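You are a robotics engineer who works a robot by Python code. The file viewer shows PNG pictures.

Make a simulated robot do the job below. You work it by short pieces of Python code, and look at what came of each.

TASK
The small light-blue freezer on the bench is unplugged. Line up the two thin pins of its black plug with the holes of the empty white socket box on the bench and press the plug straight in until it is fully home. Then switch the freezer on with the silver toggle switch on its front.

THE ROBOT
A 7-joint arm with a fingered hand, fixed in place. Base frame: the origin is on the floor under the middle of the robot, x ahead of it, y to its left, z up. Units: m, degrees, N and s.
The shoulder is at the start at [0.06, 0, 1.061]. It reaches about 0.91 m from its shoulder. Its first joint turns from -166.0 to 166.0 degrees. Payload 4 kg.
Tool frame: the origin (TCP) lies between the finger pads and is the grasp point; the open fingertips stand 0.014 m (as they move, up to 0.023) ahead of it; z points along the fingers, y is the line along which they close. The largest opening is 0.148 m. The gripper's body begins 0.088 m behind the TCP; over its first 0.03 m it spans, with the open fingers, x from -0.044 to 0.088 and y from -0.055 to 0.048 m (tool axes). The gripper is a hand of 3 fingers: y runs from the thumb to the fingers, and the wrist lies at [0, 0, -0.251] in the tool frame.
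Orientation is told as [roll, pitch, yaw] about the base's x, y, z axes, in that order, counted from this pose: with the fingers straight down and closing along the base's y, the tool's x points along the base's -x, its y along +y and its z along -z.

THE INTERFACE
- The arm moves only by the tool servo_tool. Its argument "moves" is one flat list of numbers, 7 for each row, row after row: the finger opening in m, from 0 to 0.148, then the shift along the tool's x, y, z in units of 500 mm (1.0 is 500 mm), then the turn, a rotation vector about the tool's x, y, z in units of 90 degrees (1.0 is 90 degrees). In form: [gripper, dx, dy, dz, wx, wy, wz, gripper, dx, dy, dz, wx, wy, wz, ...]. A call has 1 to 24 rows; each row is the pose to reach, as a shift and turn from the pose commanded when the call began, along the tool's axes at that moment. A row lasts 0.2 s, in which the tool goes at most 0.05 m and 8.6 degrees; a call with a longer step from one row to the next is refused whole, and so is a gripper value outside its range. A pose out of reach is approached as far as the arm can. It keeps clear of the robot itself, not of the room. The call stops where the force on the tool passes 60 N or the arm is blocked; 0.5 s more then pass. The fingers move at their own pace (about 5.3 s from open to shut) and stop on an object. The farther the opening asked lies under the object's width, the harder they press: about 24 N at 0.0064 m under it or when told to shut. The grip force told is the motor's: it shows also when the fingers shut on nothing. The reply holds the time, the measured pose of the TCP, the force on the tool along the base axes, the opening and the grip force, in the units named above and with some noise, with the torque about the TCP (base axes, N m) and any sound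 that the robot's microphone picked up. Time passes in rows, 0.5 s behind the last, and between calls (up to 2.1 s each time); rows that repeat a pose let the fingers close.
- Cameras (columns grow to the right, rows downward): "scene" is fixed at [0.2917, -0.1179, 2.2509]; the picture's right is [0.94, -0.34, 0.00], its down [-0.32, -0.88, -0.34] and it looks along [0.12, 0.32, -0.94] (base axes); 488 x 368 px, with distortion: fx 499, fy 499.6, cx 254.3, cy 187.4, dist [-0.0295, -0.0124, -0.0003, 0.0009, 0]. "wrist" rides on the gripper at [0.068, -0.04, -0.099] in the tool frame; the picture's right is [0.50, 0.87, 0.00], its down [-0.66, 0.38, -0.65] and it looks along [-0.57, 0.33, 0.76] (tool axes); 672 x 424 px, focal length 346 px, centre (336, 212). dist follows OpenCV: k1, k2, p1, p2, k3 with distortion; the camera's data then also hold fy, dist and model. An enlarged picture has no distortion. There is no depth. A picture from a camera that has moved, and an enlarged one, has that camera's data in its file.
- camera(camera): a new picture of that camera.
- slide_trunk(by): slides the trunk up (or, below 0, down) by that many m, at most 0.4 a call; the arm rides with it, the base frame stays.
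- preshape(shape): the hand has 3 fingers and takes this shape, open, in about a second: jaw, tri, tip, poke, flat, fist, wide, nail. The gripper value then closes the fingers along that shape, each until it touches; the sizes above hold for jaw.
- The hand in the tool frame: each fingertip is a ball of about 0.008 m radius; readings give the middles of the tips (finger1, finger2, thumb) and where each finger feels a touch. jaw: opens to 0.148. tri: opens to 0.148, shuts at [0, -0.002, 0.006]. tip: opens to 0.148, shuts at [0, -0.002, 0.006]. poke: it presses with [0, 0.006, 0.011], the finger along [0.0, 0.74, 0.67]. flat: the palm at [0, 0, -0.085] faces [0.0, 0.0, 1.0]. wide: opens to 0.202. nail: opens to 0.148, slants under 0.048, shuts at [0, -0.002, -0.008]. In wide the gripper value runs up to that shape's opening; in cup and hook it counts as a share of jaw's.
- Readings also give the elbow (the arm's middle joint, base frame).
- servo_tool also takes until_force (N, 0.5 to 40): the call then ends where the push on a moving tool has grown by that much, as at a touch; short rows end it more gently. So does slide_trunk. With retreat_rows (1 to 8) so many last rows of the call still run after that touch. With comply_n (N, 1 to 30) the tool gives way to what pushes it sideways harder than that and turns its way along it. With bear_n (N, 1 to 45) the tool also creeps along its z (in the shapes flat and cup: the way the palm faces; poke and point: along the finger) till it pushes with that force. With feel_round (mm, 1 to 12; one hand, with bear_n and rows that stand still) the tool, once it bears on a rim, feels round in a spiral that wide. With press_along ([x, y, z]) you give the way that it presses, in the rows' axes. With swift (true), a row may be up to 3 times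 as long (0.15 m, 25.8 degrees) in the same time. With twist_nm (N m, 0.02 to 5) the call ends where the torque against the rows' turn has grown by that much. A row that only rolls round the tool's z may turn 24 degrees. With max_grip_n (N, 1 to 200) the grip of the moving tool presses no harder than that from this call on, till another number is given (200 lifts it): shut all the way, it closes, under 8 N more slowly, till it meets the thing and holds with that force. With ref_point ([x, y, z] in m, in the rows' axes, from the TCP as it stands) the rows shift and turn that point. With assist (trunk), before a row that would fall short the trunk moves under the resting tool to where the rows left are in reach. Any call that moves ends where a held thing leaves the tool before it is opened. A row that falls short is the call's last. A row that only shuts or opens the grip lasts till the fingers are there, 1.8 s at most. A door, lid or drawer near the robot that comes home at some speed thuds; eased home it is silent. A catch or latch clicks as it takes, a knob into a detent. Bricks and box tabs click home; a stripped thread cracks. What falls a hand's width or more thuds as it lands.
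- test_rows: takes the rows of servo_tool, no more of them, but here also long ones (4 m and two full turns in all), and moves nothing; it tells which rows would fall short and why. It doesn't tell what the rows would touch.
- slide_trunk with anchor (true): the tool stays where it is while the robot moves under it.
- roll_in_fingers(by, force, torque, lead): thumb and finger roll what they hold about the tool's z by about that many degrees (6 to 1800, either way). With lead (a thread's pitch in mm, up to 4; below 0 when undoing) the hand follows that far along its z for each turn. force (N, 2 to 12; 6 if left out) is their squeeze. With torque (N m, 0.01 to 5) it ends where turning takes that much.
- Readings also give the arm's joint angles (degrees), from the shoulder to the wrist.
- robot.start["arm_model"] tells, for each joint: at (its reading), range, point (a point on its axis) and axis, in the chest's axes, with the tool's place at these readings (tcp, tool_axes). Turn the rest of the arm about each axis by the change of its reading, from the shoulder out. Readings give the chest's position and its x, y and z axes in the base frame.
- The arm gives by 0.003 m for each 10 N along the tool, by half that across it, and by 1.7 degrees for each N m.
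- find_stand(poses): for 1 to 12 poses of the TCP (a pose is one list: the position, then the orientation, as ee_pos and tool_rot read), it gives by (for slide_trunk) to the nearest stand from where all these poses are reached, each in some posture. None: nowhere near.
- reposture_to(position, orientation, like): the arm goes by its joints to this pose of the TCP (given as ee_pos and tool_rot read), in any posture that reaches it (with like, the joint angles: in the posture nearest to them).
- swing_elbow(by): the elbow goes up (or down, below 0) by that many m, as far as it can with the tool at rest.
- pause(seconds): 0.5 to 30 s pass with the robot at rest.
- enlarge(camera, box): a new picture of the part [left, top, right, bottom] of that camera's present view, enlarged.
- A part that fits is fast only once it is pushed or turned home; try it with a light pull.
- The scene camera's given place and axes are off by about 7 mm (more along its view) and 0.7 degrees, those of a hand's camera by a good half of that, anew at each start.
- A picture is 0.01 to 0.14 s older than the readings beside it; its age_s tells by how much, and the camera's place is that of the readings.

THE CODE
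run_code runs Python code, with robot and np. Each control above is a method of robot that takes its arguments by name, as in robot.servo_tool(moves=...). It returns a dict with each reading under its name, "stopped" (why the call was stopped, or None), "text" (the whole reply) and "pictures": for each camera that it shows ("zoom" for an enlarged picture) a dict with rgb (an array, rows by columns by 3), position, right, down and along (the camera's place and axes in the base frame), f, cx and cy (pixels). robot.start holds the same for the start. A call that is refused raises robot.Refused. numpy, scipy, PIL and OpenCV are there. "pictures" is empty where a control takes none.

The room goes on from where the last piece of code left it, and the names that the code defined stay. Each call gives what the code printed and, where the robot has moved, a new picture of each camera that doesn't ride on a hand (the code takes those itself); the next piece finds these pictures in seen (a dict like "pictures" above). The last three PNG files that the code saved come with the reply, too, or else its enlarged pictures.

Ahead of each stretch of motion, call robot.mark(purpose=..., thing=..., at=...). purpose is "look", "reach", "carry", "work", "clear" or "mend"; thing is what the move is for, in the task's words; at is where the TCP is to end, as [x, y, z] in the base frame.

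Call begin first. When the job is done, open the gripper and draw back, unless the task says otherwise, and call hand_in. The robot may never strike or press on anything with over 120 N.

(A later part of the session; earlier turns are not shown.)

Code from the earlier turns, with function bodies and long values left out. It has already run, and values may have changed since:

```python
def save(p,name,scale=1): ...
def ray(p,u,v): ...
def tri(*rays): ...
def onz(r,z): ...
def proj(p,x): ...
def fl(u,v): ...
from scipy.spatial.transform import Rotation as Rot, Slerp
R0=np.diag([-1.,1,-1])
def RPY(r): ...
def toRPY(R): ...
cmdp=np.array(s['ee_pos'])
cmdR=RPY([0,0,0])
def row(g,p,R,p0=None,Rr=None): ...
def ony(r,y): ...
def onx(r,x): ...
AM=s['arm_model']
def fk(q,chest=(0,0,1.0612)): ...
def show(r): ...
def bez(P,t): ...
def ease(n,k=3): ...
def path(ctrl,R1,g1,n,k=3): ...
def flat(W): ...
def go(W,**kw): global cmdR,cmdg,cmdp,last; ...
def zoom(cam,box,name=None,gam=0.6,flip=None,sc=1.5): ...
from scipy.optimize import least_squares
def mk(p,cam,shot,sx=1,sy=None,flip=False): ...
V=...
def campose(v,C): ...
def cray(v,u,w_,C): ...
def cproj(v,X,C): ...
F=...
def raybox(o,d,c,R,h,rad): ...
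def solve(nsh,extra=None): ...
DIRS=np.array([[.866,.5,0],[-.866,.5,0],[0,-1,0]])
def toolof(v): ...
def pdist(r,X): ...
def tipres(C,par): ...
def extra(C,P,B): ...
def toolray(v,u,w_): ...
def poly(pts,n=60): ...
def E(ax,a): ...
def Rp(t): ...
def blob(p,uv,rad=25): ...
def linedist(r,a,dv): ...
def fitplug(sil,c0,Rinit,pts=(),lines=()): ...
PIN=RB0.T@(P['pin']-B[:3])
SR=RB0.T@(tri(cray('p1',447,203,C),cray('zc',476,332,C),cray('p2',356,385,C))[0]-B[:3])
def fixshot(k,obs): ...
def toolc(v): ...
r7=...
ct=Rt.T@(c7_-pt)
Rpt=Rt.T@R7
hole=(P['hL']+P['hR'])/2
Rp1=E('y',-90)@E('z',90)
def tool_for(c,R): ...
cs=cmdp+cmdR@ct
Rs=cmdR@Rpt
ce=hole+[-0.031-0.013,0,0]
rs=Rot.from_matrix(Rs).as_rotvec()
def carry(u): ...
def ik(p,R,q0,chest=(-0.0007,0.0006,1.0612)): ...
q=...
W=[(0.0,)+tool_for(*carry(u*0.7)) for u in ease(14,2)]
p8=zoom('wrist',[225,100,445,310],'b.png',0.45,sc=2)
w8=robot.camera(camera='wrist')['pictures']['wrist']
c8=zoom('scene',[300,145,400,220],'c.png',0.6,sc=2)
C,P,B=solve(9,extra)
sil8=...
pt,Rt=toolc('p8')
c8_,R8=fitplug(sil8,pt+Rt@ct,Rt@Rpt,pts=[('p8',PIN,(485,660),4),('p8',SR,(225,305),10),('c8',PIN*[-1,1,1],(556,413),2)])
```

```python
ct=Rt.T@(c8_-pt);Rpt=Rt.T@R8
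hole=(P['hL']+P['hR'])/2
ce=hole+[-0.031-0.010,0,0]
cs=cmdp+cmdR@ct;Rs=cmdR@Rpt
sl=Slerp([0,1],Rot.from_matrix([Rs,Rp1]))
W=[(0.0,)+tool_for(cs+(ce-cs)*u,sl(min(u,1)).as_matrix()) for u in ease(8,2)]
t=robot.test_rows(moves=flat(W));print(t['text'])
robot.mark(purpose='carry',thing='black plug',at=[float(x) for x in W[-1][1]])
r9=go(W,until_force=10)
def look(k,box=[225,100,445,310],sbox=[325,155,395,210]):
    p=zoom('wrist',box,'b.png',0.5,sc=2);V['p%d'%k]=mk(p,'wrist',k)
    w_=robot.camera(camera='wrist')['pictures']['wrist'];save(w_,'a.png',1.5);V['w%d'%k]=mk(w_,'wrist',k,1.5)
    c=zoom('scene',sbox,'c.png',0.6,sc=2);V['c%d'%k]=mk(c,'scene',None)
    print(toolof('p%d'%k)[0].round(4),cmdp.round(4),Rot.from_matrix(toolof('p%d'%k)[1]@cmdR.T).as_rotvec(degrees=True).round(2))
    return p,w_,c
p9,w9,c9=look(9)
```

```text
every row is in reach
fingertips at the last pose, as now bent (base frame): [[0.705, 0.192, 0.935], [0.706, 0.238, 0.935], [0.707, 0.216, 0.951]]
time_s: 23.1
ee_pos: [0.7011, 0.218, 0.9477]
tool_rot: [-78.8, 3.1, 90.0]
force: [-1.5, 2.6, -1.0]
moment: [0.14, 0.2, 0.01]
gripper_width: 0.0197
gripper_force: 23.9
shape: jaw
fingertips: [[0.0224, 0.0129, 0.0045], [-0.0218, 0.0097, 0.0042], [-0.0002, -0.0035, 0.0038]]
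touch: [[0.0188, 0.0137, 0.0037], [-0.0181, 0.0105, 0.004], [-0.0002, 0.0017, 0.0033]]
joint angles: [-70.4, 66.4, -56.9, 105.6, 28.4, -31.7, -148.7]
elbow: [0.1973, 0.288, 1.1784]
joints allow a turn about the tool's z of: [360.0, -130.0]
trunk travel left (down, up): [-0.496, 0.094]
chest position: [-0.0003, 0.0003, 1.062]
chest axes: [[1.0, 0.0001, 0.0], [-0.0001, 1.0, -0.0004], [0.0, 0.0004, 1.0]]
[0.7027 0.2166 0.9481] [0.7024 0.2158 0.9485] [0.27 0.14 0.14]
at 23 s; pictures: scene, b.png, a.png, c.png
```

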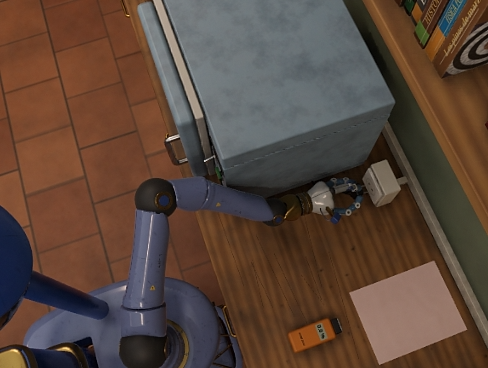

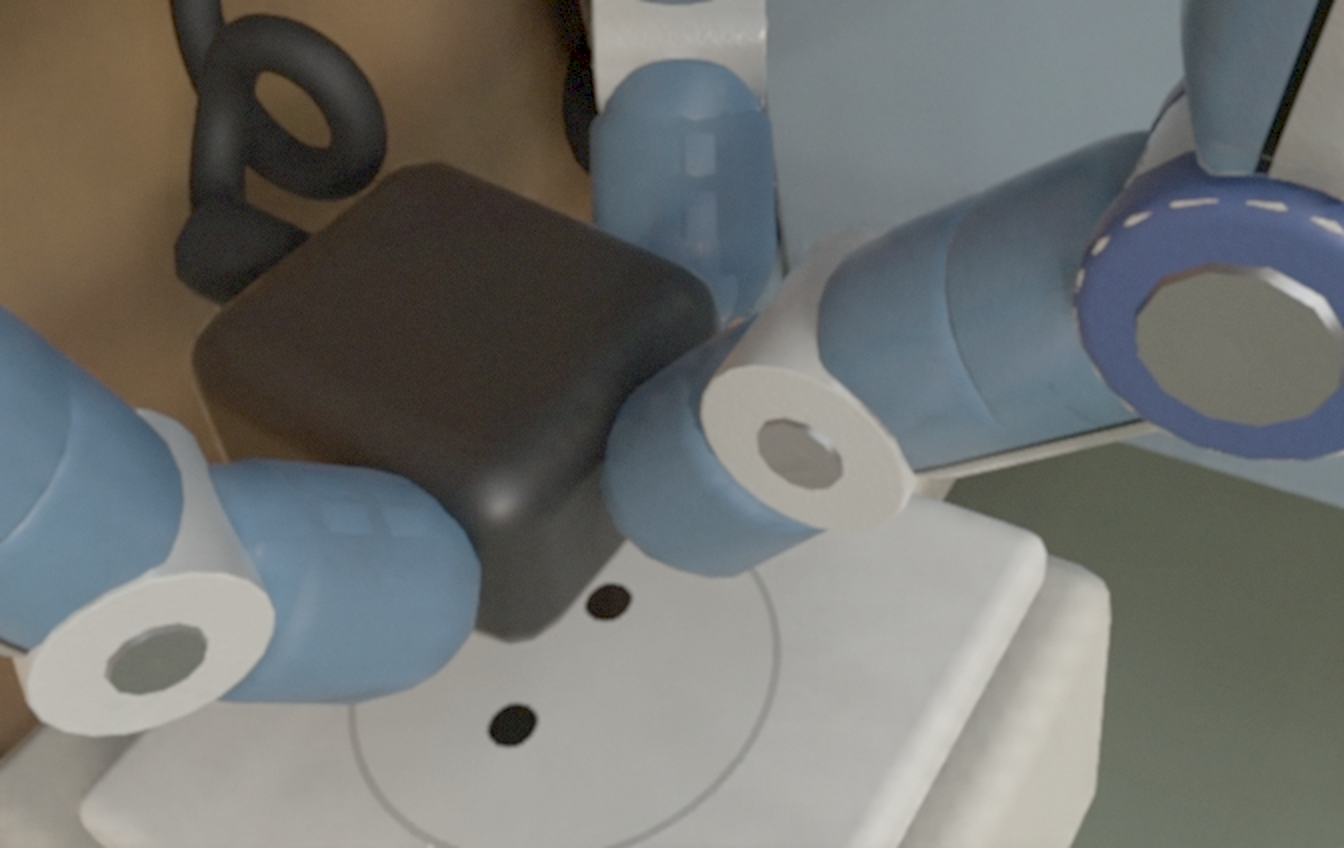

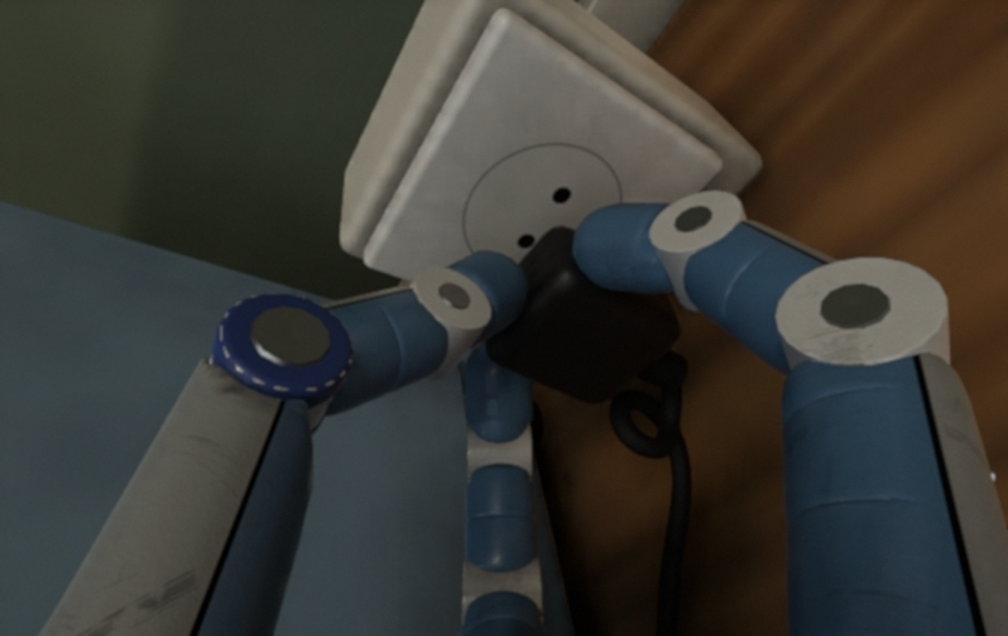

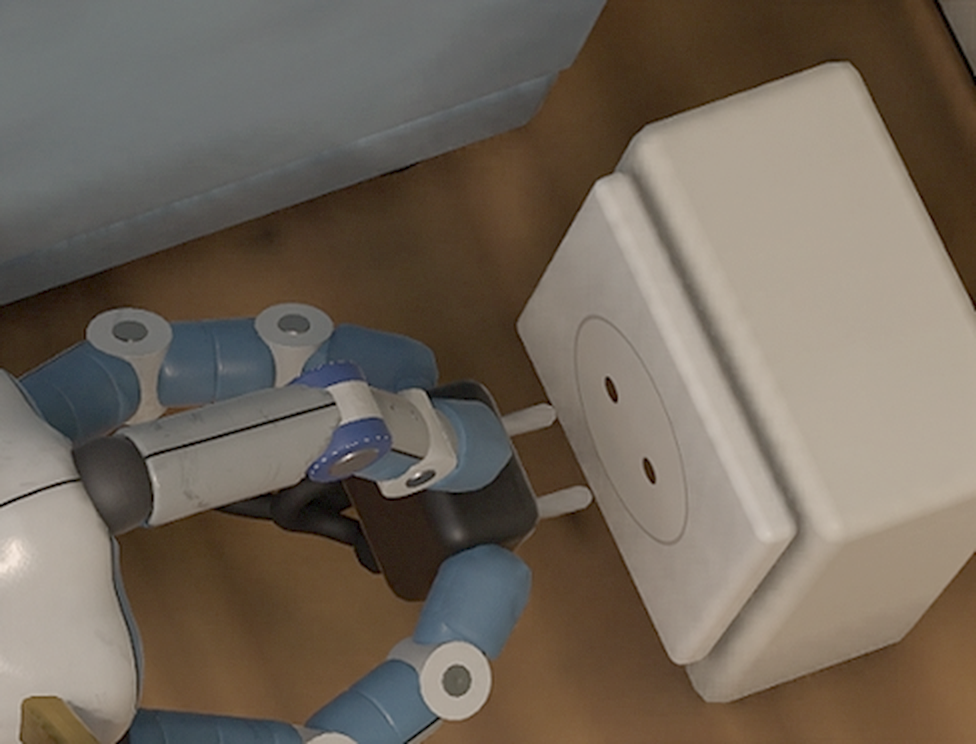

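```python
bl,br=blob(p9,(608,602),30),blob(p9,(513,725),32);print(bl,br)
fixshot(9,[('p9','hL',(608.5,602),1.5),('p9','hR',br,1.5)])
print(cproj('p9',P['hL'],C),cproj('p9',P['hR'],C),cproj('c9',P['hL'],C),cproj('c9',P['hR'],C),blob(c9,(611,389),20),blob(c9,(650,471),20))
sil9={'p9':[(192,362),(200,335),(225,303),(270,268),(320,229),(390,177),(425,163),(455,168),(520,196),(590,226),(680,267),(710,293),(718,322),(620,546),(580,592),(545,628),(515,641),(485,634),(220,455),(205,410)],
 'c9':[(450,384),(478,382),(497,405),(520,460),(537,505),(533,528),(520,545),(355,505),(375,550),(392,588),(410,601)]}
PT=np.array([-0.0095,0,-0.0295])
pt,Rt=toolc('p9')
c9_,R9=fitplug(sil9,pt+Rt@ct,Rp1,pts=[('p9',SR,(218,252),10),('c9',PT*[-1,1,1],(544,416),2),('c9',PT,(581,498),2)],lines=[('c9',PT,[0,0,1],(545,507),.0002),('c9',PT*[-1,1,1],[0,0,1],(510,425),.0002)])
print('plug in tool',(Rt.T@(c9_-pt)).round(4),Rot.from_matrix(Rt.T@R9@R0).as_rotvec(degrees=True).round(1))
print('pin-hole',c9_+R9@PT-P['hR'],c9_+R9@(PT*[-1,1,1])-P['hL'])
def clear(q):
    pts=fk(q)[2];X=np.r_[np.linspace(pts[3],pts[4],10),np.linspace(pts[4],pts[5],30)]
    d=np.linalg.norm(np.maximum(np.maximum(np.array([0.358,0.296,0.86])-X,X-[0.78,0.8,1.255]),0),axis=1)
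    d2=np.linalg.norm(np.maximum(np.maximum(np.array([0.255,0.42,0.86])-X,X-[0.78,0.8,1.255]),0),axis=1)
    return d.min().round(3),X[d.argmin()].round(3),d2.min().round(3)
print(clear(r9['joint angles']),fk(r9['joint angles'])[2].round(3))
zoom('scene',[130,130,330,280],'a.png',0.8,sc=2);
```

```text
(np.float64(604.8335611756664), np.float64(598.8048530416952)) (np.float64(512.7397003745318), np.float64(725.3670411985019))
shot 9 0.1 [-0.  -0.2 -0.1] [-0.01  0.01 -0.01]
[608.37489389 601.71651031] [512.74329794 725.69390404] [610.75903945 389.20165666] [648.88900023 470.13433404] (np.float64(611.4076923076923), np.float64(389.9512820512821)) (np.float64(649.4072164948453), np.float64(470.99484536082474))
cost 13.7 c [0.7072 0.2155 0.9254] drot [ 1.3  8.1 -1.6] sd [0.1 0.1 0.2] [0.6 0.5 0.4]
plug in tool [-0.0004  0.0212  0.0087] [3.  0.9 4.5]
pin-hole [-0.0132889   0.00068393 -0.00545643] [-0.01266747  0.00068965 -0.00506754]
(np.float64(0.035), array([0.343, 0.265, 1.086]), np.float64(0.133)) [[ 0.06  -0.     0.9  ]
 [ 0.06  -0.     1.061]
 [ 0.091  0.087  1.102]
 [ 0.195  0.288  1.178]
 [ 0.292  0.286  1.126]
 [ 0.456  0.219  0.996]
 [ 0.525  0.218  0.983]]
at 23 s; pictures: a.png
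```

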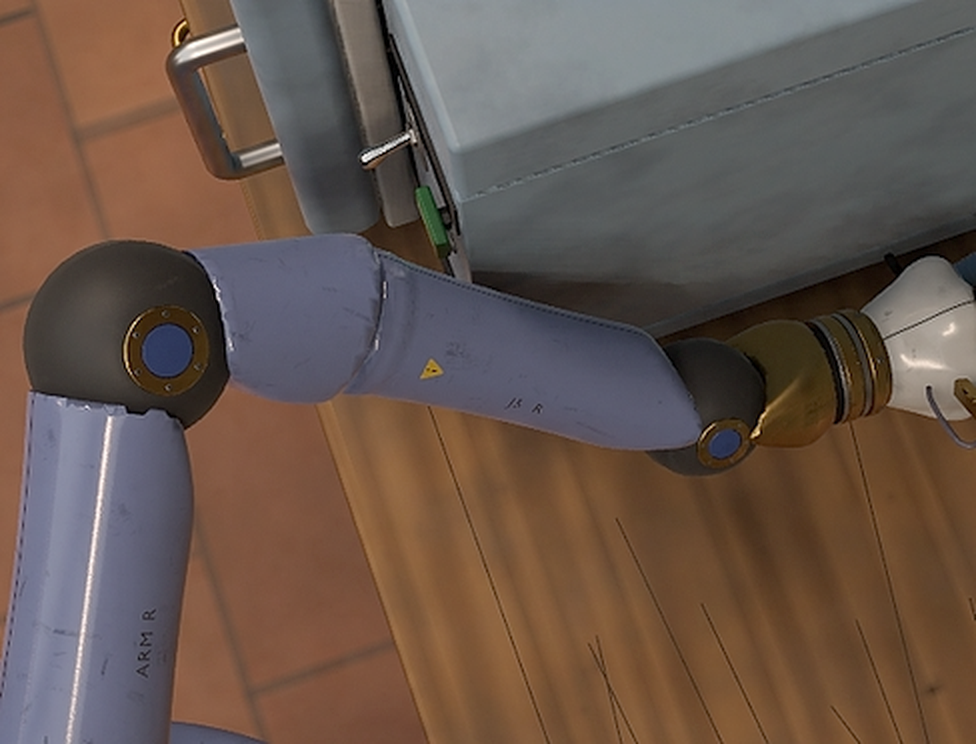

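```python
ct=Rt.T@(c9_-pt);Rpt=Rt.T@R9
def ike(p,R,q0,ez,chest=(-0.0003,0.0003,1.0615)):
    def res(q):
        a,b,pts=fk(q,np.array(chest));return np.r_[(a-p)*1000,Rot.from_matrix(b@R.T).as_rotvec(degrees=True)*4,(pts[3][2]-ez)*300]
    o=least_squares(res,q0);return o.x
for name,(p,R) in (('now',(cmdp,cmdR)),('home',tool_for(hole+[-0.012,0,0],E('y',-4)@Rp1))):
    q=np.array(r9['joint angles'])
    for ez in (1.15,1.18,1.21,1.24,1.26,1.28,1.30):
        q=ike(p,R,q,ez);print(name,ez,q.round(0),fk(q)[2][3].round(3),clear(q))
```

```text
now 1.15 [ -74.   72.  -63.  105.   24.  -29. -138.] [0.183 0.303 1.15 ] (np.float64(0.03), array([0.349, 0.267, 1.064]), np.float64(0.121))
now 1.18 [ -70.   66.  -56.  105.   30.  -32. -150.] [0.197 0.286 1.18 ] (np.float64(0.035), array([0.344, 0.264, 1.086]), np.float64(0.135))
now 1.21 [ -64.   60.  -47.  105.   34.  -36. -163.] [0.215 0.262 1.21 ] (np.float64(0.044), array([0.343, 0.255, 1.112]), np.float64(0.153))
now 1.24 [ -55.   53.  -34.  105.   37.  -43. -177.] [0.241 0.223 1.24 ] (np.float64(0.062), array([0.349, 0.235, 1.141]), np.float64(0.182))
now 1.26 [ -42.   48.  -16.  105.   37.  -50. -190.] [0.271 0.175 1.26 ] (np.float64(0.077), array([0.457, 0.219, 0.996]), np.float64(0.201))
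now 1.28 [ -29.   47.   -0.  106.   36.  -55. -200.] [0.296 0.13  1.266] (np.float64(0.078), array([0.456, 0.218, 0.997]), np.float64(0.202))
now 1.3 [ -29.   46.   -0.  106.   36.  -55. -200.] [0.295 0.129 1.268] (np.float64(0.078), array([0.456, 0.218, 1.   ]), np.float64(0.202))
home 1.15 [ -62.   71.  -49.   99.   40.  -48. -161.] [0.235 0.276 1.15 ] (np.float64(0.031), array([0.348, 0.266, 1.069]), np.float64(0.144))
home 1.18 [ -56.   65.  -38.   99.   38.  -53. -170.] [0.258 0.248 1.18 ] (np.float64(0.044), array([0.344, 0.254, 1.112]), np.float64(0.166))
home 1.21 [ -43.   58.  -21.   99.   34.  -61. -183.] [0.292 0.196 1.21 ] (np.float64(0.08), array([0.37 , 0.216, 1.134]), np.float64(0.204))
home 1.24 [ -27.   55.   -0.  100.   28.  -68. -196.] [0.326 0.134 1.223] (np.float64(0.085), array([0.477, 0.211, 0.945]), np.float64(0.209))
home 1.26 [ -27.   55.   -0.  100.   28.  -68. -196.] [0.325 0.133 1.225] (np.float64(0.086), array([0.477, 0.21 , 0.948]), np.float64(0.21))
home 1.28 [ -27.   54.   -0.  100.   28.  -67. -196.] [0.323 0.133 1.227] (np.float64(0.086), array([0.476, 0.21 , 0.951]), np.float64(0.21))
home 1.3 [ -27.   54.   -0.  101.   28.  -67. -196.] [0.322 0.132 1.23 ] (np.float64(0.087), array([0.475, 0.209, 0.953]), np.float64(0.211))
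at 23 s; pictures: none, as the robot has not moved
```

```python
def ik7(p,R,q0,j7,cz):
    ch=np.array([-0.0003,0.0003,cz])
    def res(q):
        a,b,pts=fk(q,ch);return np.r_[(a-p)*1000,Rot.from_matrix(b@R.T).as_rotvec(degrees=True)*4,(q[6]-j7)*.3]
    o=least_squares(res,q0);return o.x
def clear(q,cz=1.0615):
    pts=fk(q,np.array([-0.0003,0.0003,cz]))[2];X=np.r_[np.linspace(pts[3],pts[4],10),np.linspace(pts[4],pts[5],30)]
    d=np.linalg.norm(np.maximum(np.maximum(np.array([0.358,0.296,0.86])-X,X-[0.78,0.8,1.255]),0),axis=1)
    d2=np.linalg.norm(np.maximum(np.maximum(np.array([0.255,0.42,0.86])-X,X-[0.78,0.8,1.255]),0),axis=1)
    return float(d.min().round(3)),X[d.argmin()].round(3),float(d2.min().round(3))
for name,(p,R) in (('now',(cmdp,cmdR)),('home',tool_for(hole+[-0.012,0,0],E('y',-4)@Rp1))):
  for cz in (1.155,1.0615,0.96,0.86,0.76,0.66):
    q=np.array(r9['joint angles'])
    for j7 in (-130,-140,-150,-160,-170):
        q=ik7(p,R,q,j7,cz);print(name,cz,q.round(0),fk(q,np.array([0,0,cz]))[2][3].round(3),clear(q,cz))
fa=zoom('scene',[185,165,285,240],'a.png',0.8,sc=2);V['fa']=mk(fa,'scene',None)
pts=fk(r9['joint angles'])[2]
print([cproj('fa',x,C).round(0) for x in np.linspace(pts[4],pts[5],5)],fa['f']/((pts[4]+pts[5])/2-fa['position']).dot(fa['along']),cproj('fa',[0.358,0.297,1.086],C))
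```

```text
now 1.155 [ -74.   89.  -63.  100.   32.  -29. -130.] [0.183 0.315 1.144] (0.025, array([0.347, 0.274, 1.057]), 0.11)
now 1.155 [ -71.   84.  -58.  100.   36.  -32. -140.] [0.197 0.309 1.171] (0.024, array([0.348, 0.274, 1.074]), 0.115)
now 1.155 [ -67.   78.  -51.  100.   38.  -37. -150.] [0.216 0.297 1.2  ] (0.025, array([0.347, 0.273, 1.098]), 0.124)
now 1.155 [ -62.   73.  -43.  100.   40.  -42. -160.] [0.238 0.278 1.23 ] (0.03, array([0.345, 0.269, 1.131]), 0.141)
now 1.155 [ -54.   67.  -32.  100.   39.  -48. -170.] [0.264 0.25  1.257] (0.041, array([0.345, 0.257, 1.173]), 0.161)
now 1.0615 [ -75.   75.  -67.  105.   20.  -27. -130.] [0.176 0.31  1.132] (0.028, array([0.345, 0.271, 1.056]), 0.115)
now 1.0615 [ -73.   71.  -62.  105.   25.  -29. -140.] [0.185 0.3   1.155] (0.03, array([0.343, 0.269, 1.07 ]), 0.123)
now 1.0615 [ -70.   66.  -57.  105.   29.  -32. -150.] [0.196 0.287 1.179] (0.034, array([0.343, 0.265, 1.086]), 0.134)
now 1.0615 [ -66.   61.  -50.  105.   33.  -35. -160.] [0.21  0.268 1.203] (0.041, array([0.345, 0.257, 1.104]), 0.148)
now 1.0615 [ -60.   56.  -41.  105.   36.  -39. -170.] [0.228 0.244 1.226] (0.051, array([0.345, 0.247, 1.127]), 0.166)
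now 0.96 [ -78.   62.  -72.  106.    7.  -21. -130.] [0.159 0.288 1.108] (0.04, array([0.344, 0.258, 1.046]), 0.134)
now 0.96 [ -76.   59.  -69.  106.   14.  -22. -140.] [0.163 0.277 1.124] (0.044, array([0.346, 0.254, 1.053]), 0.142)
now 0.96 [ -74.   55.  -65.  106.   20.  -23. -150.] [0.169 0.265 1.14 ] (0.048, array([0.348, 0.249, 1.06 ]), 0.151)
now 0.96 [ -72.   51.  -60.  106.   26.  -25. -160.] [0.175 0.25  1.157] (0.054, array([0.345, 0.244, 1.071]), 0.161)
now 0.96 [ -68.   47.  -54.  106.   31.  -27. -170.] [0.184 0.232 1.173] (0.061, array([0.349, 0.235, 1.079]), 0.175)
now 0.86 [ -80.   49.  -77.  102.   -5.  -12. -130.] [0.142 0.25  1.073] (0.057, array([0.35 , 0.24 , 1.031]), 0.162)
now 0.86 [ -79.   47.  -74.  102.    3.  -12. -140.] [0.143 0.243 1.081] (0.06, array([0.351, 0.237, 1.034]), 0.167)
now 0.86 [ -78.   45.  -72.  102.   11.  -12. -150.] [0.145 0.235 1.088] (0.063, array([0.351, 0.234, 1.037]), 0.173)
now 0.86 [ -77.   43.  -70.  102.   19.  -13. -160.] [0.147 0.227 1.096] (0.066, array([0.352, 0.231, 1.04 ]), 0.179)
now 0.86 [ -76.   41.  -67.  102.   27.  -14. -170.] [0.15  0.217 1.104] (0.069, array([0.353, 0.227, 1.043]), 0.186)
now 0.76 [ -79.   37.  -75.   92.  -17.    1. -130.] [0.133 0.198 1.025] (0.077, array([0.456, 0.219, 0.996]), 0.201)
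now 0.76 [ -79.   37.  -75.   92.   -7.    1. -140.] [0.133 0.198 1.025] (0.076, array([0.359, 0.22 , 1.014]), 0.2)
now 0.76 [ -79.   37.  -76.   92.    3.    1. -150.] [0.133 0.199 1.024] (0.076, array([0.359, 0.22 , 1.014]), 0.2)
now 0.76 [ -80.   37.  -76.   92.   13.    1. -160.] [0.133 0.2   1.024] (0.076, array([0.359, 0.22 , 1.013]), 0.199)
now 0.76 [ -80.   37.  -76.   92.   23.    1. -170.] [0.133 0.2   1.023] (0.076, array([0.359, 0.22 , 1.013]), 0.199)
now 0.66 [ -68.   24.  -57.   76.  -33.   18. -130.] [0.146 0.13  0.961] (0.077, array([0.456, 0.219, 0.996]), 0.201)
now 0.66 [ -72.   26.  -64.   76.  -19.   17. -140.] [0.143 0.145 0.955] (0.077, array([0.456, 0.219, 0.996]), 0.201)
now 0.66 [ -74.   29.  -70.   76.   -6.   16. -150.] [0.141 0.158 0.949] (0.077, array([0.456, 0.219, 0.996]), 0.201)
now 0.66 [ -76.   31.  -75.   76.    7.   16. -160.] [0.14  0.169 0.942] (0.077, array([0.456, 0.219, 0.996]), 0.201)
now 0.66 [ -77.   34.  -80.   76.   21.   17. -170.] [0.139 0.182 0.935] (0.077, array([0.456, 0.219, 0.996]), 0.201)
home 1.155 [ -75.  109.  -74.   91.   53.  -27. -130.] [0.177 0.294 1.035] (0.034, array([0.348, 0.263, 0.979]), 0.129)
home 1.155 [ -72.  102.  -67.   91.   54.  -34. -140.] [0.193 0.3   1.074] (0.028, array([0.35 , 0.269, 1.001]), 0.123)
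home 1.155 [ -67.   93.  -57.   91.   52.  -42. -150.] [0.218 0.297 1.119] (0.024, array([0.345, 0.276, 1.037]), 0.124)
home 1.155 [ -61.   84.  -46.   91.   48.  -50. -160.] [0.249 0.281 1.163] (0.024, array([0.349, 0.273, 1.079]), 0.139)
home 1.155 [ -52.   77.  -33.   91.   43.  -59. -170.] [0.283 0.251 1.2  ] (0.038, array([0.36 , 0.258, 1.123]), 0.162)
home 1.0615 [ -74.   92.  -73.   99.   36.  -32. -130.] [0.185 0.314 1.04 ] (0.023, array([0.347, 0.275, 0.987]), 0.112)
home 1.0615 [ -72.   85.  -66.   99.   39.  -36. -140.] [0.197 0.309 1.074] (0.023, array([0.347, 0.276, 1.008]), 0.115)
home 1.0615 [ -68.   78.  -59.   99.   40.  -41. -150.] [0.213 0.298 1.111] (0.025, array([0.35 , 0.273, 1.032]), 0.124)
home 1.0615 [ -63.   71.  -50.   99.   40.  -47. -160.] [0.233 0.278 1.147] (0.03, array([0.346, 0.268, 1.067]), 0.142)
home 1.0615 [ -56.   65.  -38.   99.   38.  -53. -170.] [0.258 0.248 1.18 ] (0.044, array([0.343, 0.255, 1.112]), 0.165)
home 0.96 [ -75.   77.  -76.  103.   22.  -30. -130.] [0.179 0.31  1.027] (0.026, array([0.345, 0.273, 0.985]), 0.117)
home 0.96 [ -73.   72.  -71.  103.   26.  -33. -140.] [0.185 0.3   1.055] (0.03, array([0.349, 0.268, 0.999]), 0.124)
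home 0.96 [ -71.   66.  -65.  103.   29.  -36. -150.] [0.194 0.286 1.083] (0.035, array([0.347, 0.263, 1.018]), 0.136)
home 0.96 [ -67.   60.  -58.  103.   32.  -39. -160.] [0.205 0.266 1.112] (0.043, array([0.347, 0.254, 1.037]), 0.152)
home 0.96 [ -62.   54.  -48.  103.   33.  -44. -170.] [0.219 0.239 1.139] (0.056, array([0.344, 0.242, 1.063]), 0.172)
home 0.86 [ -76.   64.  -81.  101.    9.  -25. -130.] [0.167 0.288 1.002] (0.039, array([0.346, 0.259, 0.976]), 0.135)
home 0.86 [ -75.   60.  -77.  101.   15.  -26. -140.] [0.169 0.277 1.021] (0.044, array([0.347, 0.254, 0.985]), 0.144)
home 0.86 [ -74.   56.  -72.  101.   20.  -27. -150.] [0.172 0.263 1.041] (0.05, array([0.348, 0.247, 0.995]), 0.154)
home 0.86 [ -72.   51.  -66.  101.   25.  -29. -160.] [0.177 0.247 1.06 ] (0.057, array([0.344, 0.241, 1.008]), 0.166)
home 0.86 [ -69.   46.  -60.  101.   29.  -32. -170.] [0.183 0.226 1.08 ] (0.067, array([0.347, 0.23 , 1.018]), 0.182)
home 0.76 [ -77.   52.  -83.   94.   -4.  -16. -130.] [0.156 0.251 0.966] (0.057, array([0.346, 0.24 , 0.962]), 0.163)
home 0.76 [ -76.   49.  -80.   94.    4.  -16. -140.] [0.156 0.242 0.976] (0.061, array([0.346, 0.236, 0.967]), 0.169)
home 0.76 [ -76.   46.  -77.   94.   11.  -16. -150.] [0.156 0.233 0.986] (0.066, array([0.346, 0.232, 0.972]), 0.177)
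home 0.76 [ -75.   44.  -74.   94.   18.  -17. -160.] [0.157 0.222 0.997] (0.07, array([0.353, 0.226, 0.975]), 0.185)
home 0.76 [ -73.   41.  -70.   94.   24.  -18. -170.] [0.159 0.21  1.007] (0.076, array([0.354, 0.22 , 0.979]), 0.194)
home 0.66 [ -74.   39.  -78.   82.  -17.   -3. -130.] [0.154 0.198 0.918] (0.081, array([0.356, 0.215, 0.945]), 0.202)
home 0.66 [ -74.   38.  -78.   82.   -7.   -3. -140.] [0.154 0.196 0.92 ] (0.082, array([0.356, 0.214, 0.945]), 0.204)
home 0.66 [ -74.   38.  -77.   82.    2.   -3. -150.] [0.154 0.194 0.921] (0.082, array([0.356, 0.214, 0.946]), 0.205)
home 0.66 [ -74.   37.  -76.   82.   12.   -3. -160.] [0.154 0.192 0.922] (0.083, array([0.356, 0.213, 0.946]), 0.207)
home 0.66 [ -73.   37.  -75.   82.   21.   -3. -170.] [0.154 0.19  0.924] (0.084, array([0.478, 0.212, 0.943]), 0.208)
[array([146., 289.]), array([337., 337.]), array([519., 383.]), array([693., 426.]), array([858., 468.])] 3903.0001434058613 [398.24940098 215.53569231]
at 23 s; pictures: a.png
```

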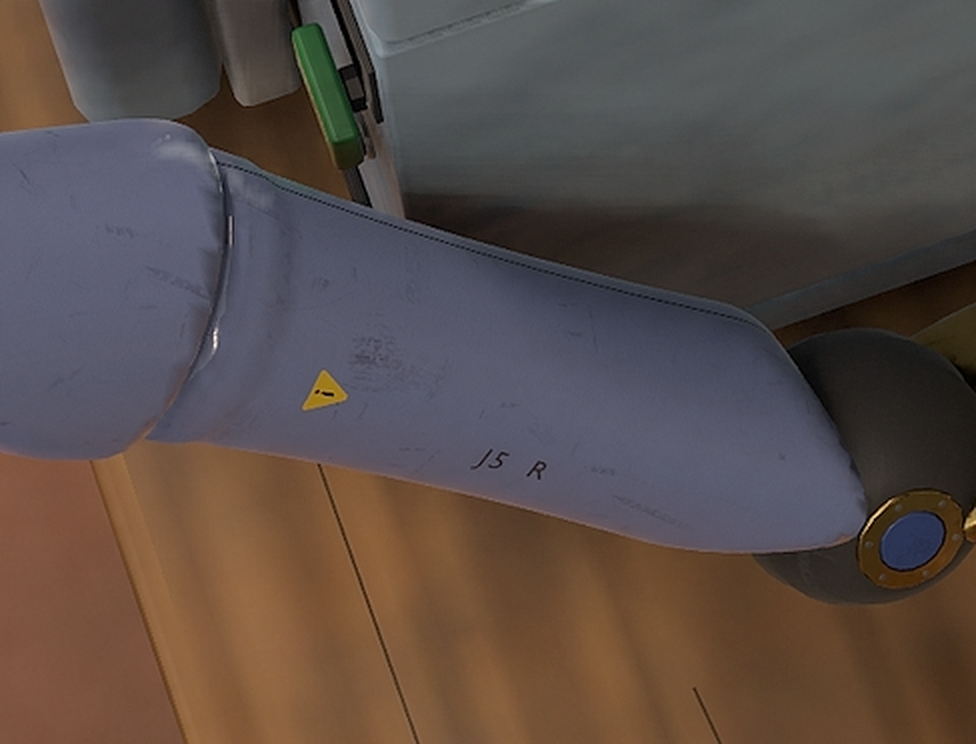

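```python
robot.mark(purpose='carry',thing='black plug',at=[float(x) for x in cmdp])
r10=robot.slide_trunk(by=-0.24,anchor=True);print(r10['text'])
print(clear(r10['joint angles'],r10['chest position'][2]))
p10,w10,c10=look(10)
```

```text
time_s: 27.5
ee_pos: [0.7016, 0.2176, 0.9472]
tool_rot: [-78.8, 3.1, 90.0]
force: [-1.3, 0.9, -1.7]
moment: [0.12, 0.11, -0.03]
gripper_width: 0.0191
gripper_force: 24.2
shape: jaw
fingertips: [[0.0229, 0.0124, 0.0041], [-0.0218, 0.0112, 0.0036], [-0.0002, -0.0035, 0.0038]]
touch: [[0.0186, 0.0119, 0.0045], [-0.0177, 0.0106, 0.0036], [0.0001, 0.0019, 0.0037]]
joint angles: [-78.5, 40.9, -72.5, 98.9, 15.4, -7.7, -158.2]
elbow: [0.1403, 0.2146, 1.0707]
trunk travel left (down, up): [-0.256, 0.334]
chest position: [0.0001, -0.0005, 0.8236]
chest axes: [[1.0, 0.0, -0.0001], [0.0, 1.0, -0.0004], [0.0001, 0.0004, 1.0]]
(0.07, array([0.356, 0.226, 1.029]), 0.186)
[0.703  0.2162 0.9477] [0.7024 0.2158 0.9485] [0.35 0.12 0.05]
at 29 s; pictures: scene, b.png, a.png, c.png
```

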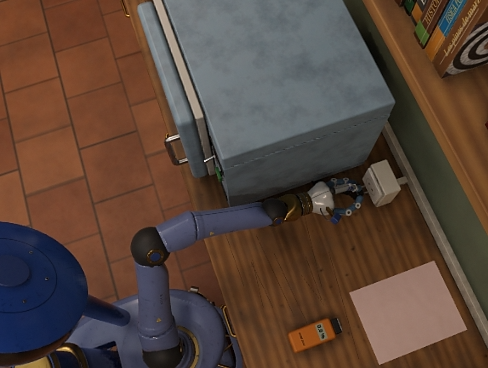

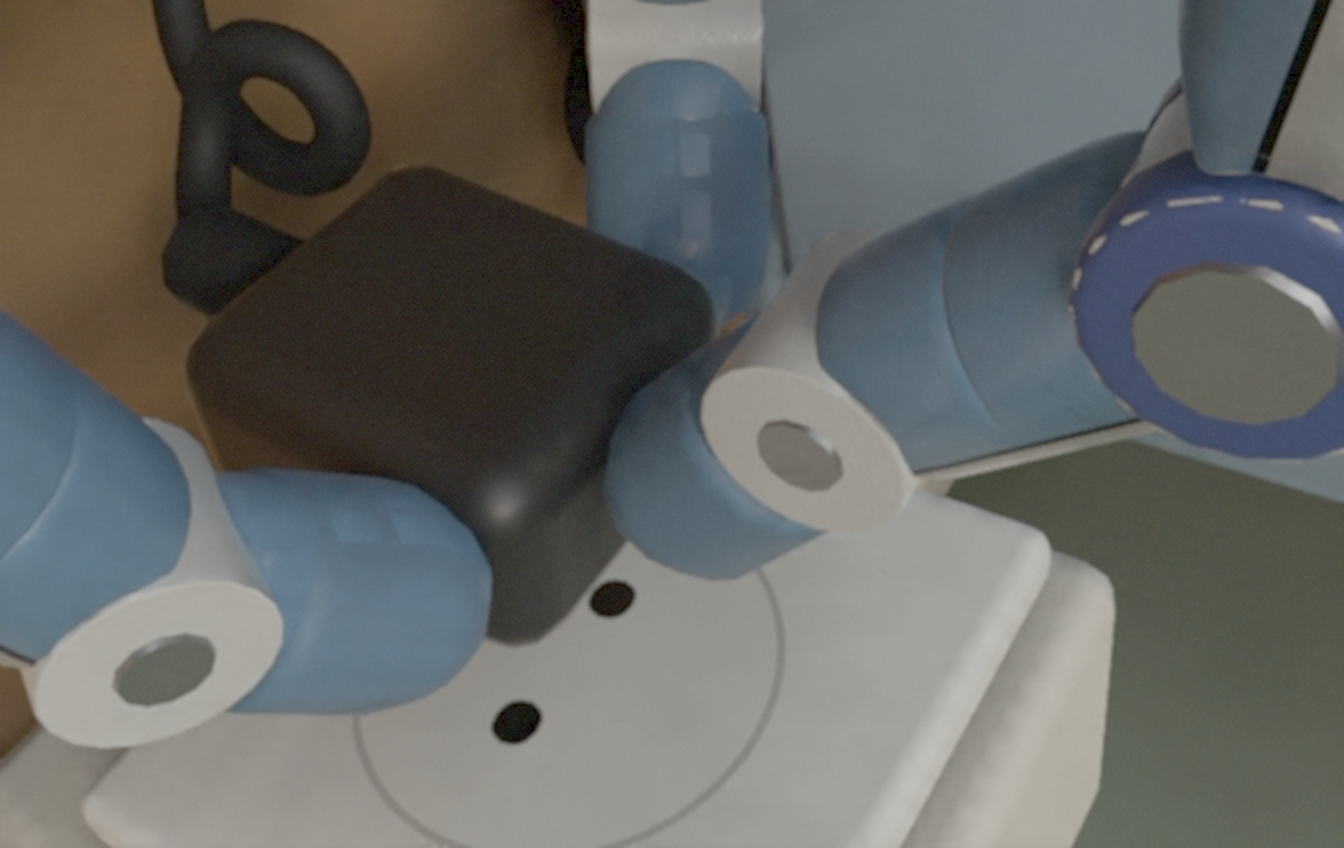

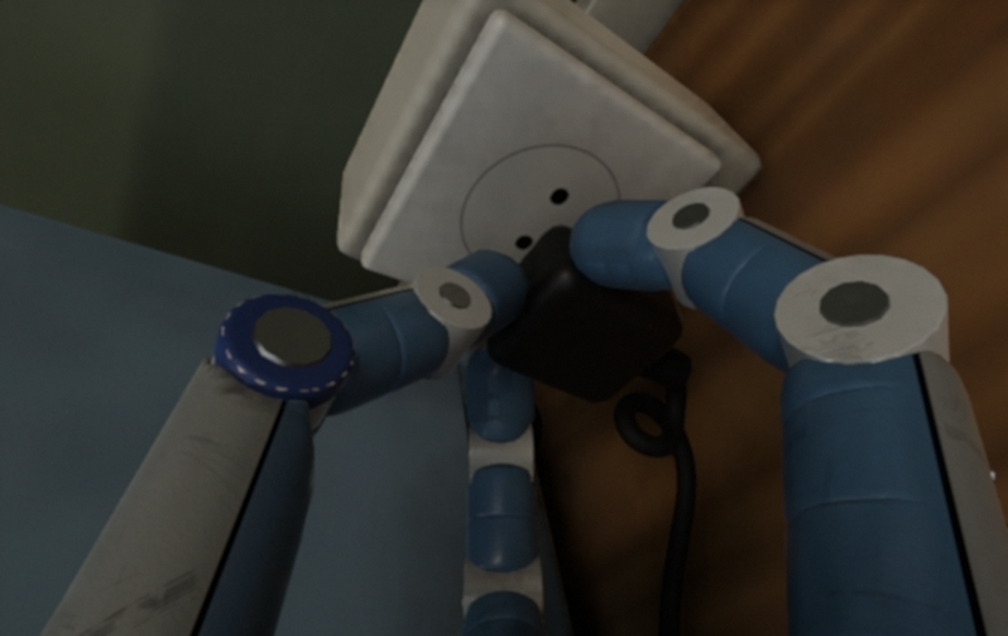

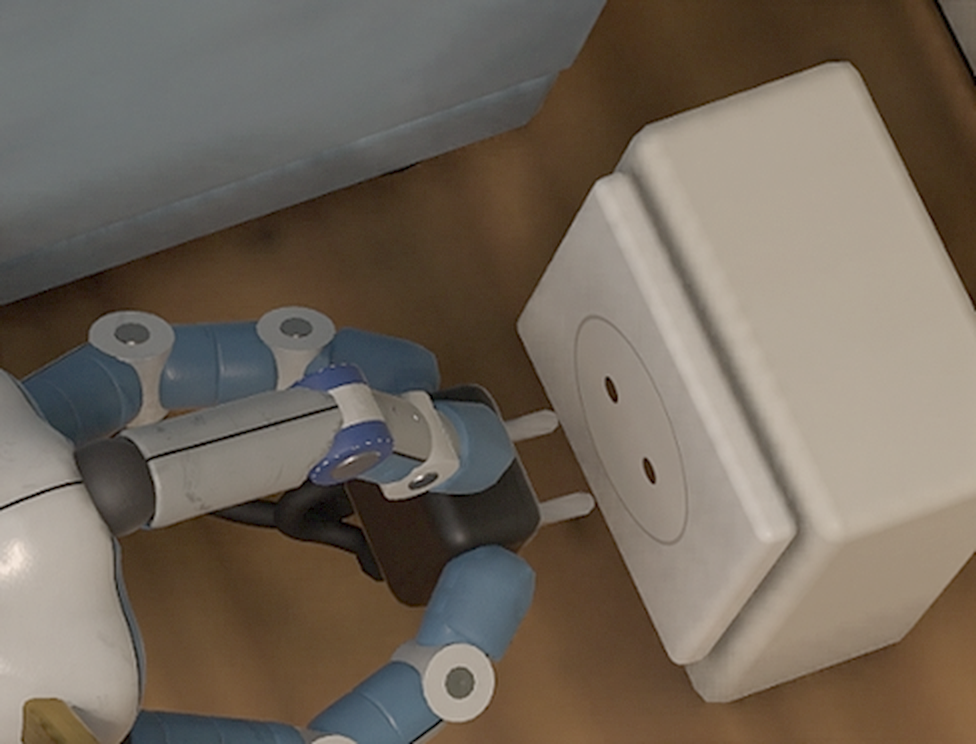

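```python
br=blob(p10,(517,722),32)
fixshot(10,[('p10','hL',(612,599),1.5),('p10','hR',br,1.5)])
sil={'p10':[(187,368),(195,340),(215,313),(265,272),(315,230),(383,180),(415,166),(445,171),(520,200),(585,226),(675,267),(706,293),(714,322),(620,548),(580,595),(548,631),(520,645),(492,640),(219,463),(202,418)],
 'c10':[(452,387),(480,386),(499,409),(523,465),(540,510),(536,532),(522,549),(358,509),(378,554),(396,593),(414,605)]}
pt,Rt=toolc('p10')
def report(c,R,pt,Rt):
    print('plug in tool',(Rt.T@(c-pt)).round(4),Rot.from_matrix(Rt.T@R@R0).as_rotvec(degrees=True).round(1))
    print('pin-hole mm',((c+R@PT-P['hR'])*1000).round(1),((c+R@(PT*[-1,1,1])-P['hL'])*1000).round(1))
cc,Rc=fitplug(sil,pt+Rt@ct,Rp1,pts=[('p10',SR,(205,262),10),('c10',PT*[-1,1,1],(546,421),2),('c10',PT,(583,504),2)],lines=[('c10',PT,[0,0,1],(548,512),.0002),('c10',PT*[-1,1,1],[0,0,1],(513,430),.0002)])
report(cc,Rc,pt,Rt)
def moveplug(cc,Rc,cg,Rgoal,n,k=2):
    dv=Rot.from_matrix(Rgoal@Rc.T).as_rotvec();W=[]
    for u in ease(n,k):
        dR=Rot.from_rotvec(dv*u).as_matrix();W.append((0.0,cc+(cg-cc)*u+dR@(cmdp-cc),dR@cmdR))
    return W
W=moveplug(cc,Rc,hole+[-0.0315-0.0035,0,0],E('y',-1)@Rp1,12)
robot.mark(purpose='carry',thing='black plug',at=[float(x) for x in W[-1][1]])
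r11=go(W,until_force=6)
print(clear(r11['joint angles'],r11['chest position'][2]))
p11,w11,c11=look(11)
```

```text
shot 10 0.1 [-0.  -0.2 -0.1] [-0.01  0.01 -0.01]
cost 16.0 c [0.7074 0.2146 0.9252] drot [ 0.4  8.3 -1.9] sd [0.1 0.1 0.2] [0.6 0.5 0.4]
plug in tool [0.0002 0.0212 0.0086] [2.8 1.2 3.5]
pin-hole mm [-13.1  -0.4  -5.6] [-12.4  -0.4  -5.6]
time_s: 31.7
ee_pos: [0.7052, 0.2163, 0.9489]
tool_rot: [-88.0, 3.9, 91.4]
force: [-2.1, 3.3, -0.8]
moment: [0.18, 0.19, 0.02]
gripper_width: 0.0186
gripper_force: 24.1
shape: jaw
fingertips: [[0.0229, 0.0124, 0.0041], [-0.0218, 0.0112, 0.0036], [0.0002, -0.003, 0.0049]]
touch: [[0.0185, 0.0119, 0.0036], [-0.0186, 0.0107, 0.0041], [0.0, 0.0022, 0.0044]]
joint angles: [-79.7, 48.8, -77.1, 103.3, 10.6, -20.9, -146.2]
elbow: [0.1426, 0.2508, 1.0374]
joints allow a turn about the tool's z of: [360.0, -150.0]
trunk travel left (down, up): [-0.256, 0.334]
chest position: [-0.0002, -0.0003, 0.8206]
chest axes: [[1.0, 0.0, 0.0], [0.0, 1.0, -0.0004], [0.0, 0.0004, 1.0]]
(0.064, array([0.342, 0.234, 0.995]), 0.166)
[0.7054 0.2152 0.9471] [0.7056 0.2152 0.9487] [-0.02  0.39  0.43]
at 33 s; pictures: scene, b.png, a.png, c.png
```

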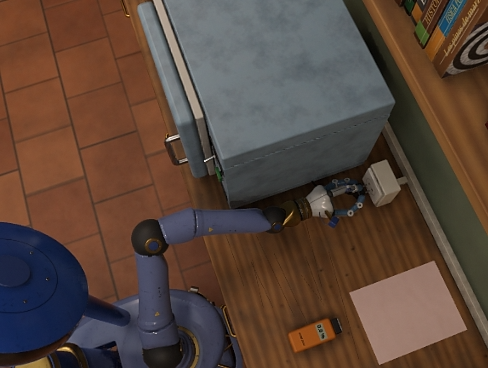

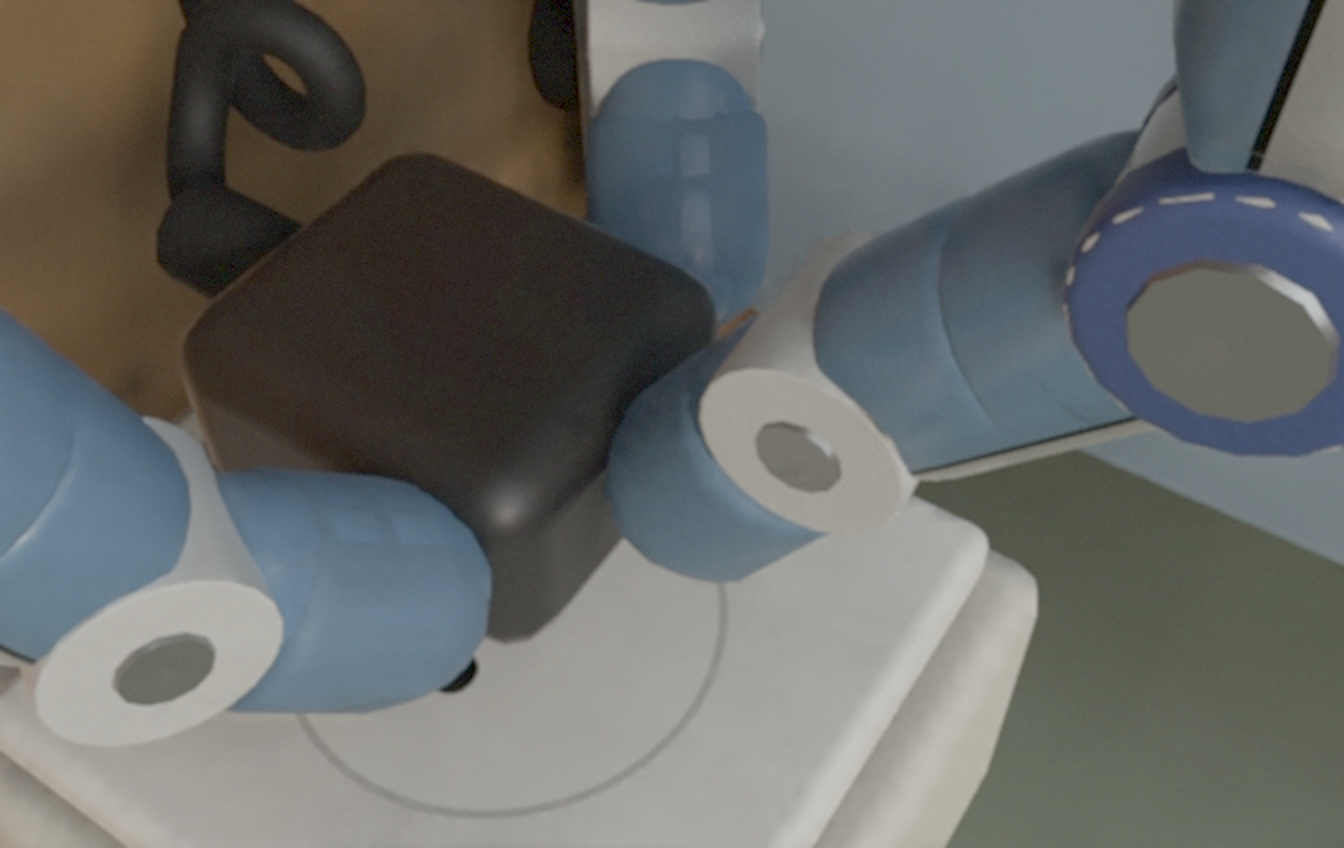

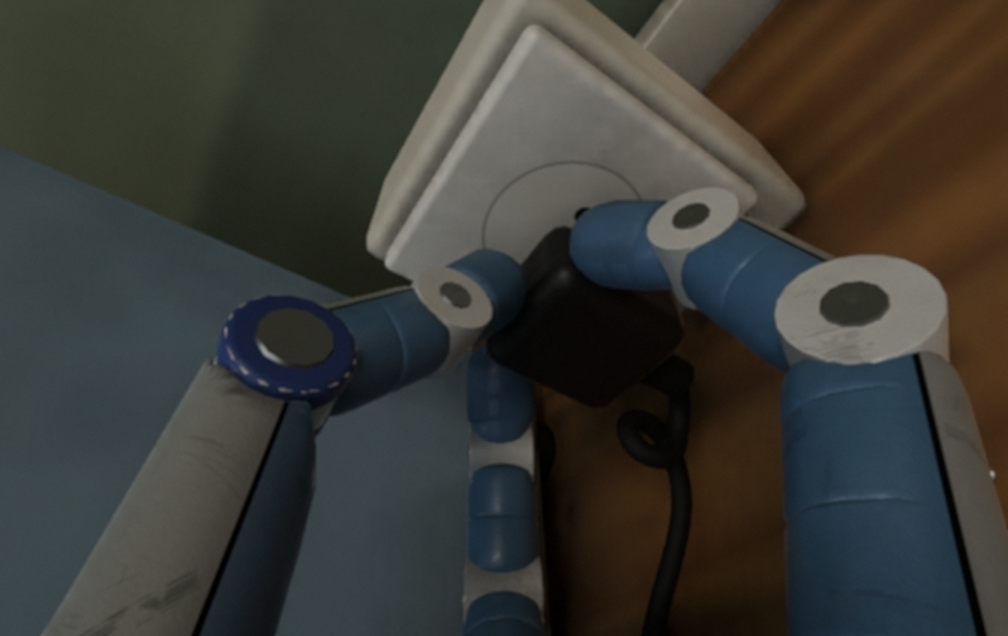

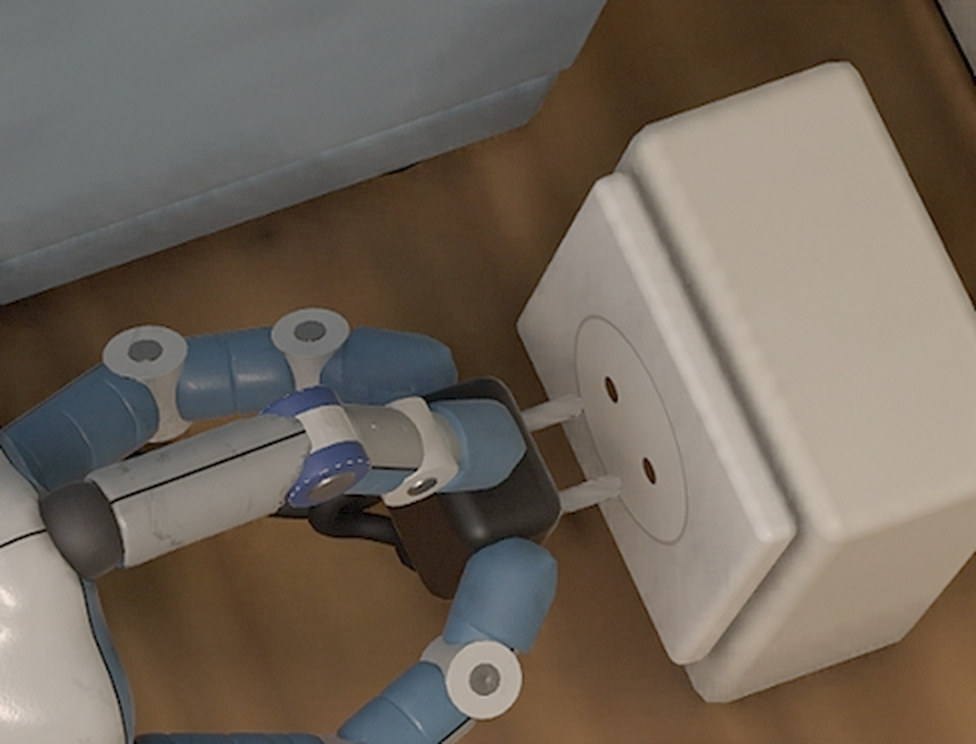

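```python
rp=np.array([onx(cray(v,*q,C),hole[0]) for v,q in [('s2',(478,485)),('s2',(715,289)),('s2',(990,530)),('s2',(760,731)),('p10',(782,650)),('p10',(357,720)),('p10',(440,845)),('p10',(645,843))]])
print(np.linalg.norm(rp-hole,axis=1));RR=np.linalg.norm(rp-hole,axis=1).mean()
def ringpts(p,v):
    from scipy.ndimage import map_coordinates,gaussian_filter
    g=gaussian_filter(p['raw'].astype(float),(1.5,1.5,0));out=[]
    c0=cproj(v,hole,C)
    for a in np.linspace(0,2*np.pi,48,endpoint=False):
        q=cproj(v,hole+RR*np.array([0,np.cos(a),np.sin(a)]),C);n=(q-c0)/np.linalg.norm(q-c0);ts=np.arange(-22,22.1,.5)
        X=q+ts[:,None]*n
        if X.min()<2 or X[:,0].max()>g.shape[1]-2 or X[:,1].max()>g.shape[0]-2: continue
        pr=np.array([map_coordinates(g[...,k],[X[:,1]-.5,X[:,0]-.5],order=1) for k in range(3)]);m=pr.mean(0);md=np.median(m)
        if md<60 or m.min()<0.6*md or m.min()>0.93*md or m.max()>1.12*md or (pr[2]-pr[0]).max()>8 or abs(ts[m.argmin()])>17: continue
        out.append(X[m.argmin()])
    return out
def fixring(k,p,obs=()):
    v='p%d'%k;C.pop(k,None);pts=ringpts(p,v)
    def res(x):
        Cc=dict(C);Cc[k]=x;r=[]
        for q in pts:
            o,d=cray(v,*q,Cc);r.append((np.linalg.norm(o+d*(hole[0]-o[0])/d[0]-hole)-RR)/.0002)
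        for vv,n,uv,sg in obs: r+=list((cproj(vv,P[n],Cc)-uv)/sg)
        return np.r_[x/np.r_[[.0007]*3,[np.radians(.1)]*3],r]
    o=least_squares(res,np.zeros(6),x_scale=.001,loss='soft_l1');C[k]=o.x;print('shot',k,len(pts),round(o.cost,1),(o.x[:3]*1000).round(1),np.degrees(o.x[3:]).round(2))
fixring(11,p11);print(cproj('p11',P['hR'],C))
sil={'p11':[(182,355),(190,327),(213,298),(260,259),(305,223),(380,166),(410,153),(440,157),(515,190),(585,222),(678,267),(708,294),(716,325),(621,541),(580,591),(545,628),(518,641),(492,638),(217,463),(198,410)],
 'c11':[(440,391),(470,381),(496,378),(515,400),(540,455),(560,502),(556,526),(545,541),(393,520),(410,556),(428,587),(445,599)]}
pt,Rt=toolc('p11')
d11=zoom('scene',[358,175,382,200],'a.png',1.2,sc=2);V['d11']=mk(d11,'scene',None)
cc,Rc=fitplug(sil,pt+Rt@ct,Rp1,pts=[('p11',SR,(198,238),10),('c11',PT*[-1,1,1],(573,405),2),('c11',PT,(611,487),2)],lines=[('c11',PT,[0,0,1],(568,500),.0002),('c11',PT*[-1,1,1],[0,0,1],(530,419),.0002)])
report(cc,Rc,pt,Rt)
print(cproj('d11',cc+Rc@PT,C),cproj('d11',cc+Rc@(PT*[-1,1,1]),C),cproj('p11',cc+Rc@PT,C))
```

```text
[0.02474527 0.02486821 0.02494466 0.02492249 0.02490879 0.02465016
 0.02521743 0.02559076]
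shot 11 20 0.9 [-0.2  0.   0.5] [ 0.01 -0.02  0.  ]
[451.31881038 670.19341628]
cost 13.4 c [0.7123 0.2139 0.9259] drot [-0.4  2.6  0.5] sd [0.1 0.1 0.2] [0.5 0.5 0.4]
plug in tool [0.0001 0.0215 0.0079] [-0.6  0.9  3.5]
pin-hole mm [-7.5  0.1 -1.8] [-7.6  0.1 -2. ]
[467.40592245 468.93735785] [382.46934244 291.47361585] [429.82399267 623.41040629]
at 33 s; pictures: a.png
```

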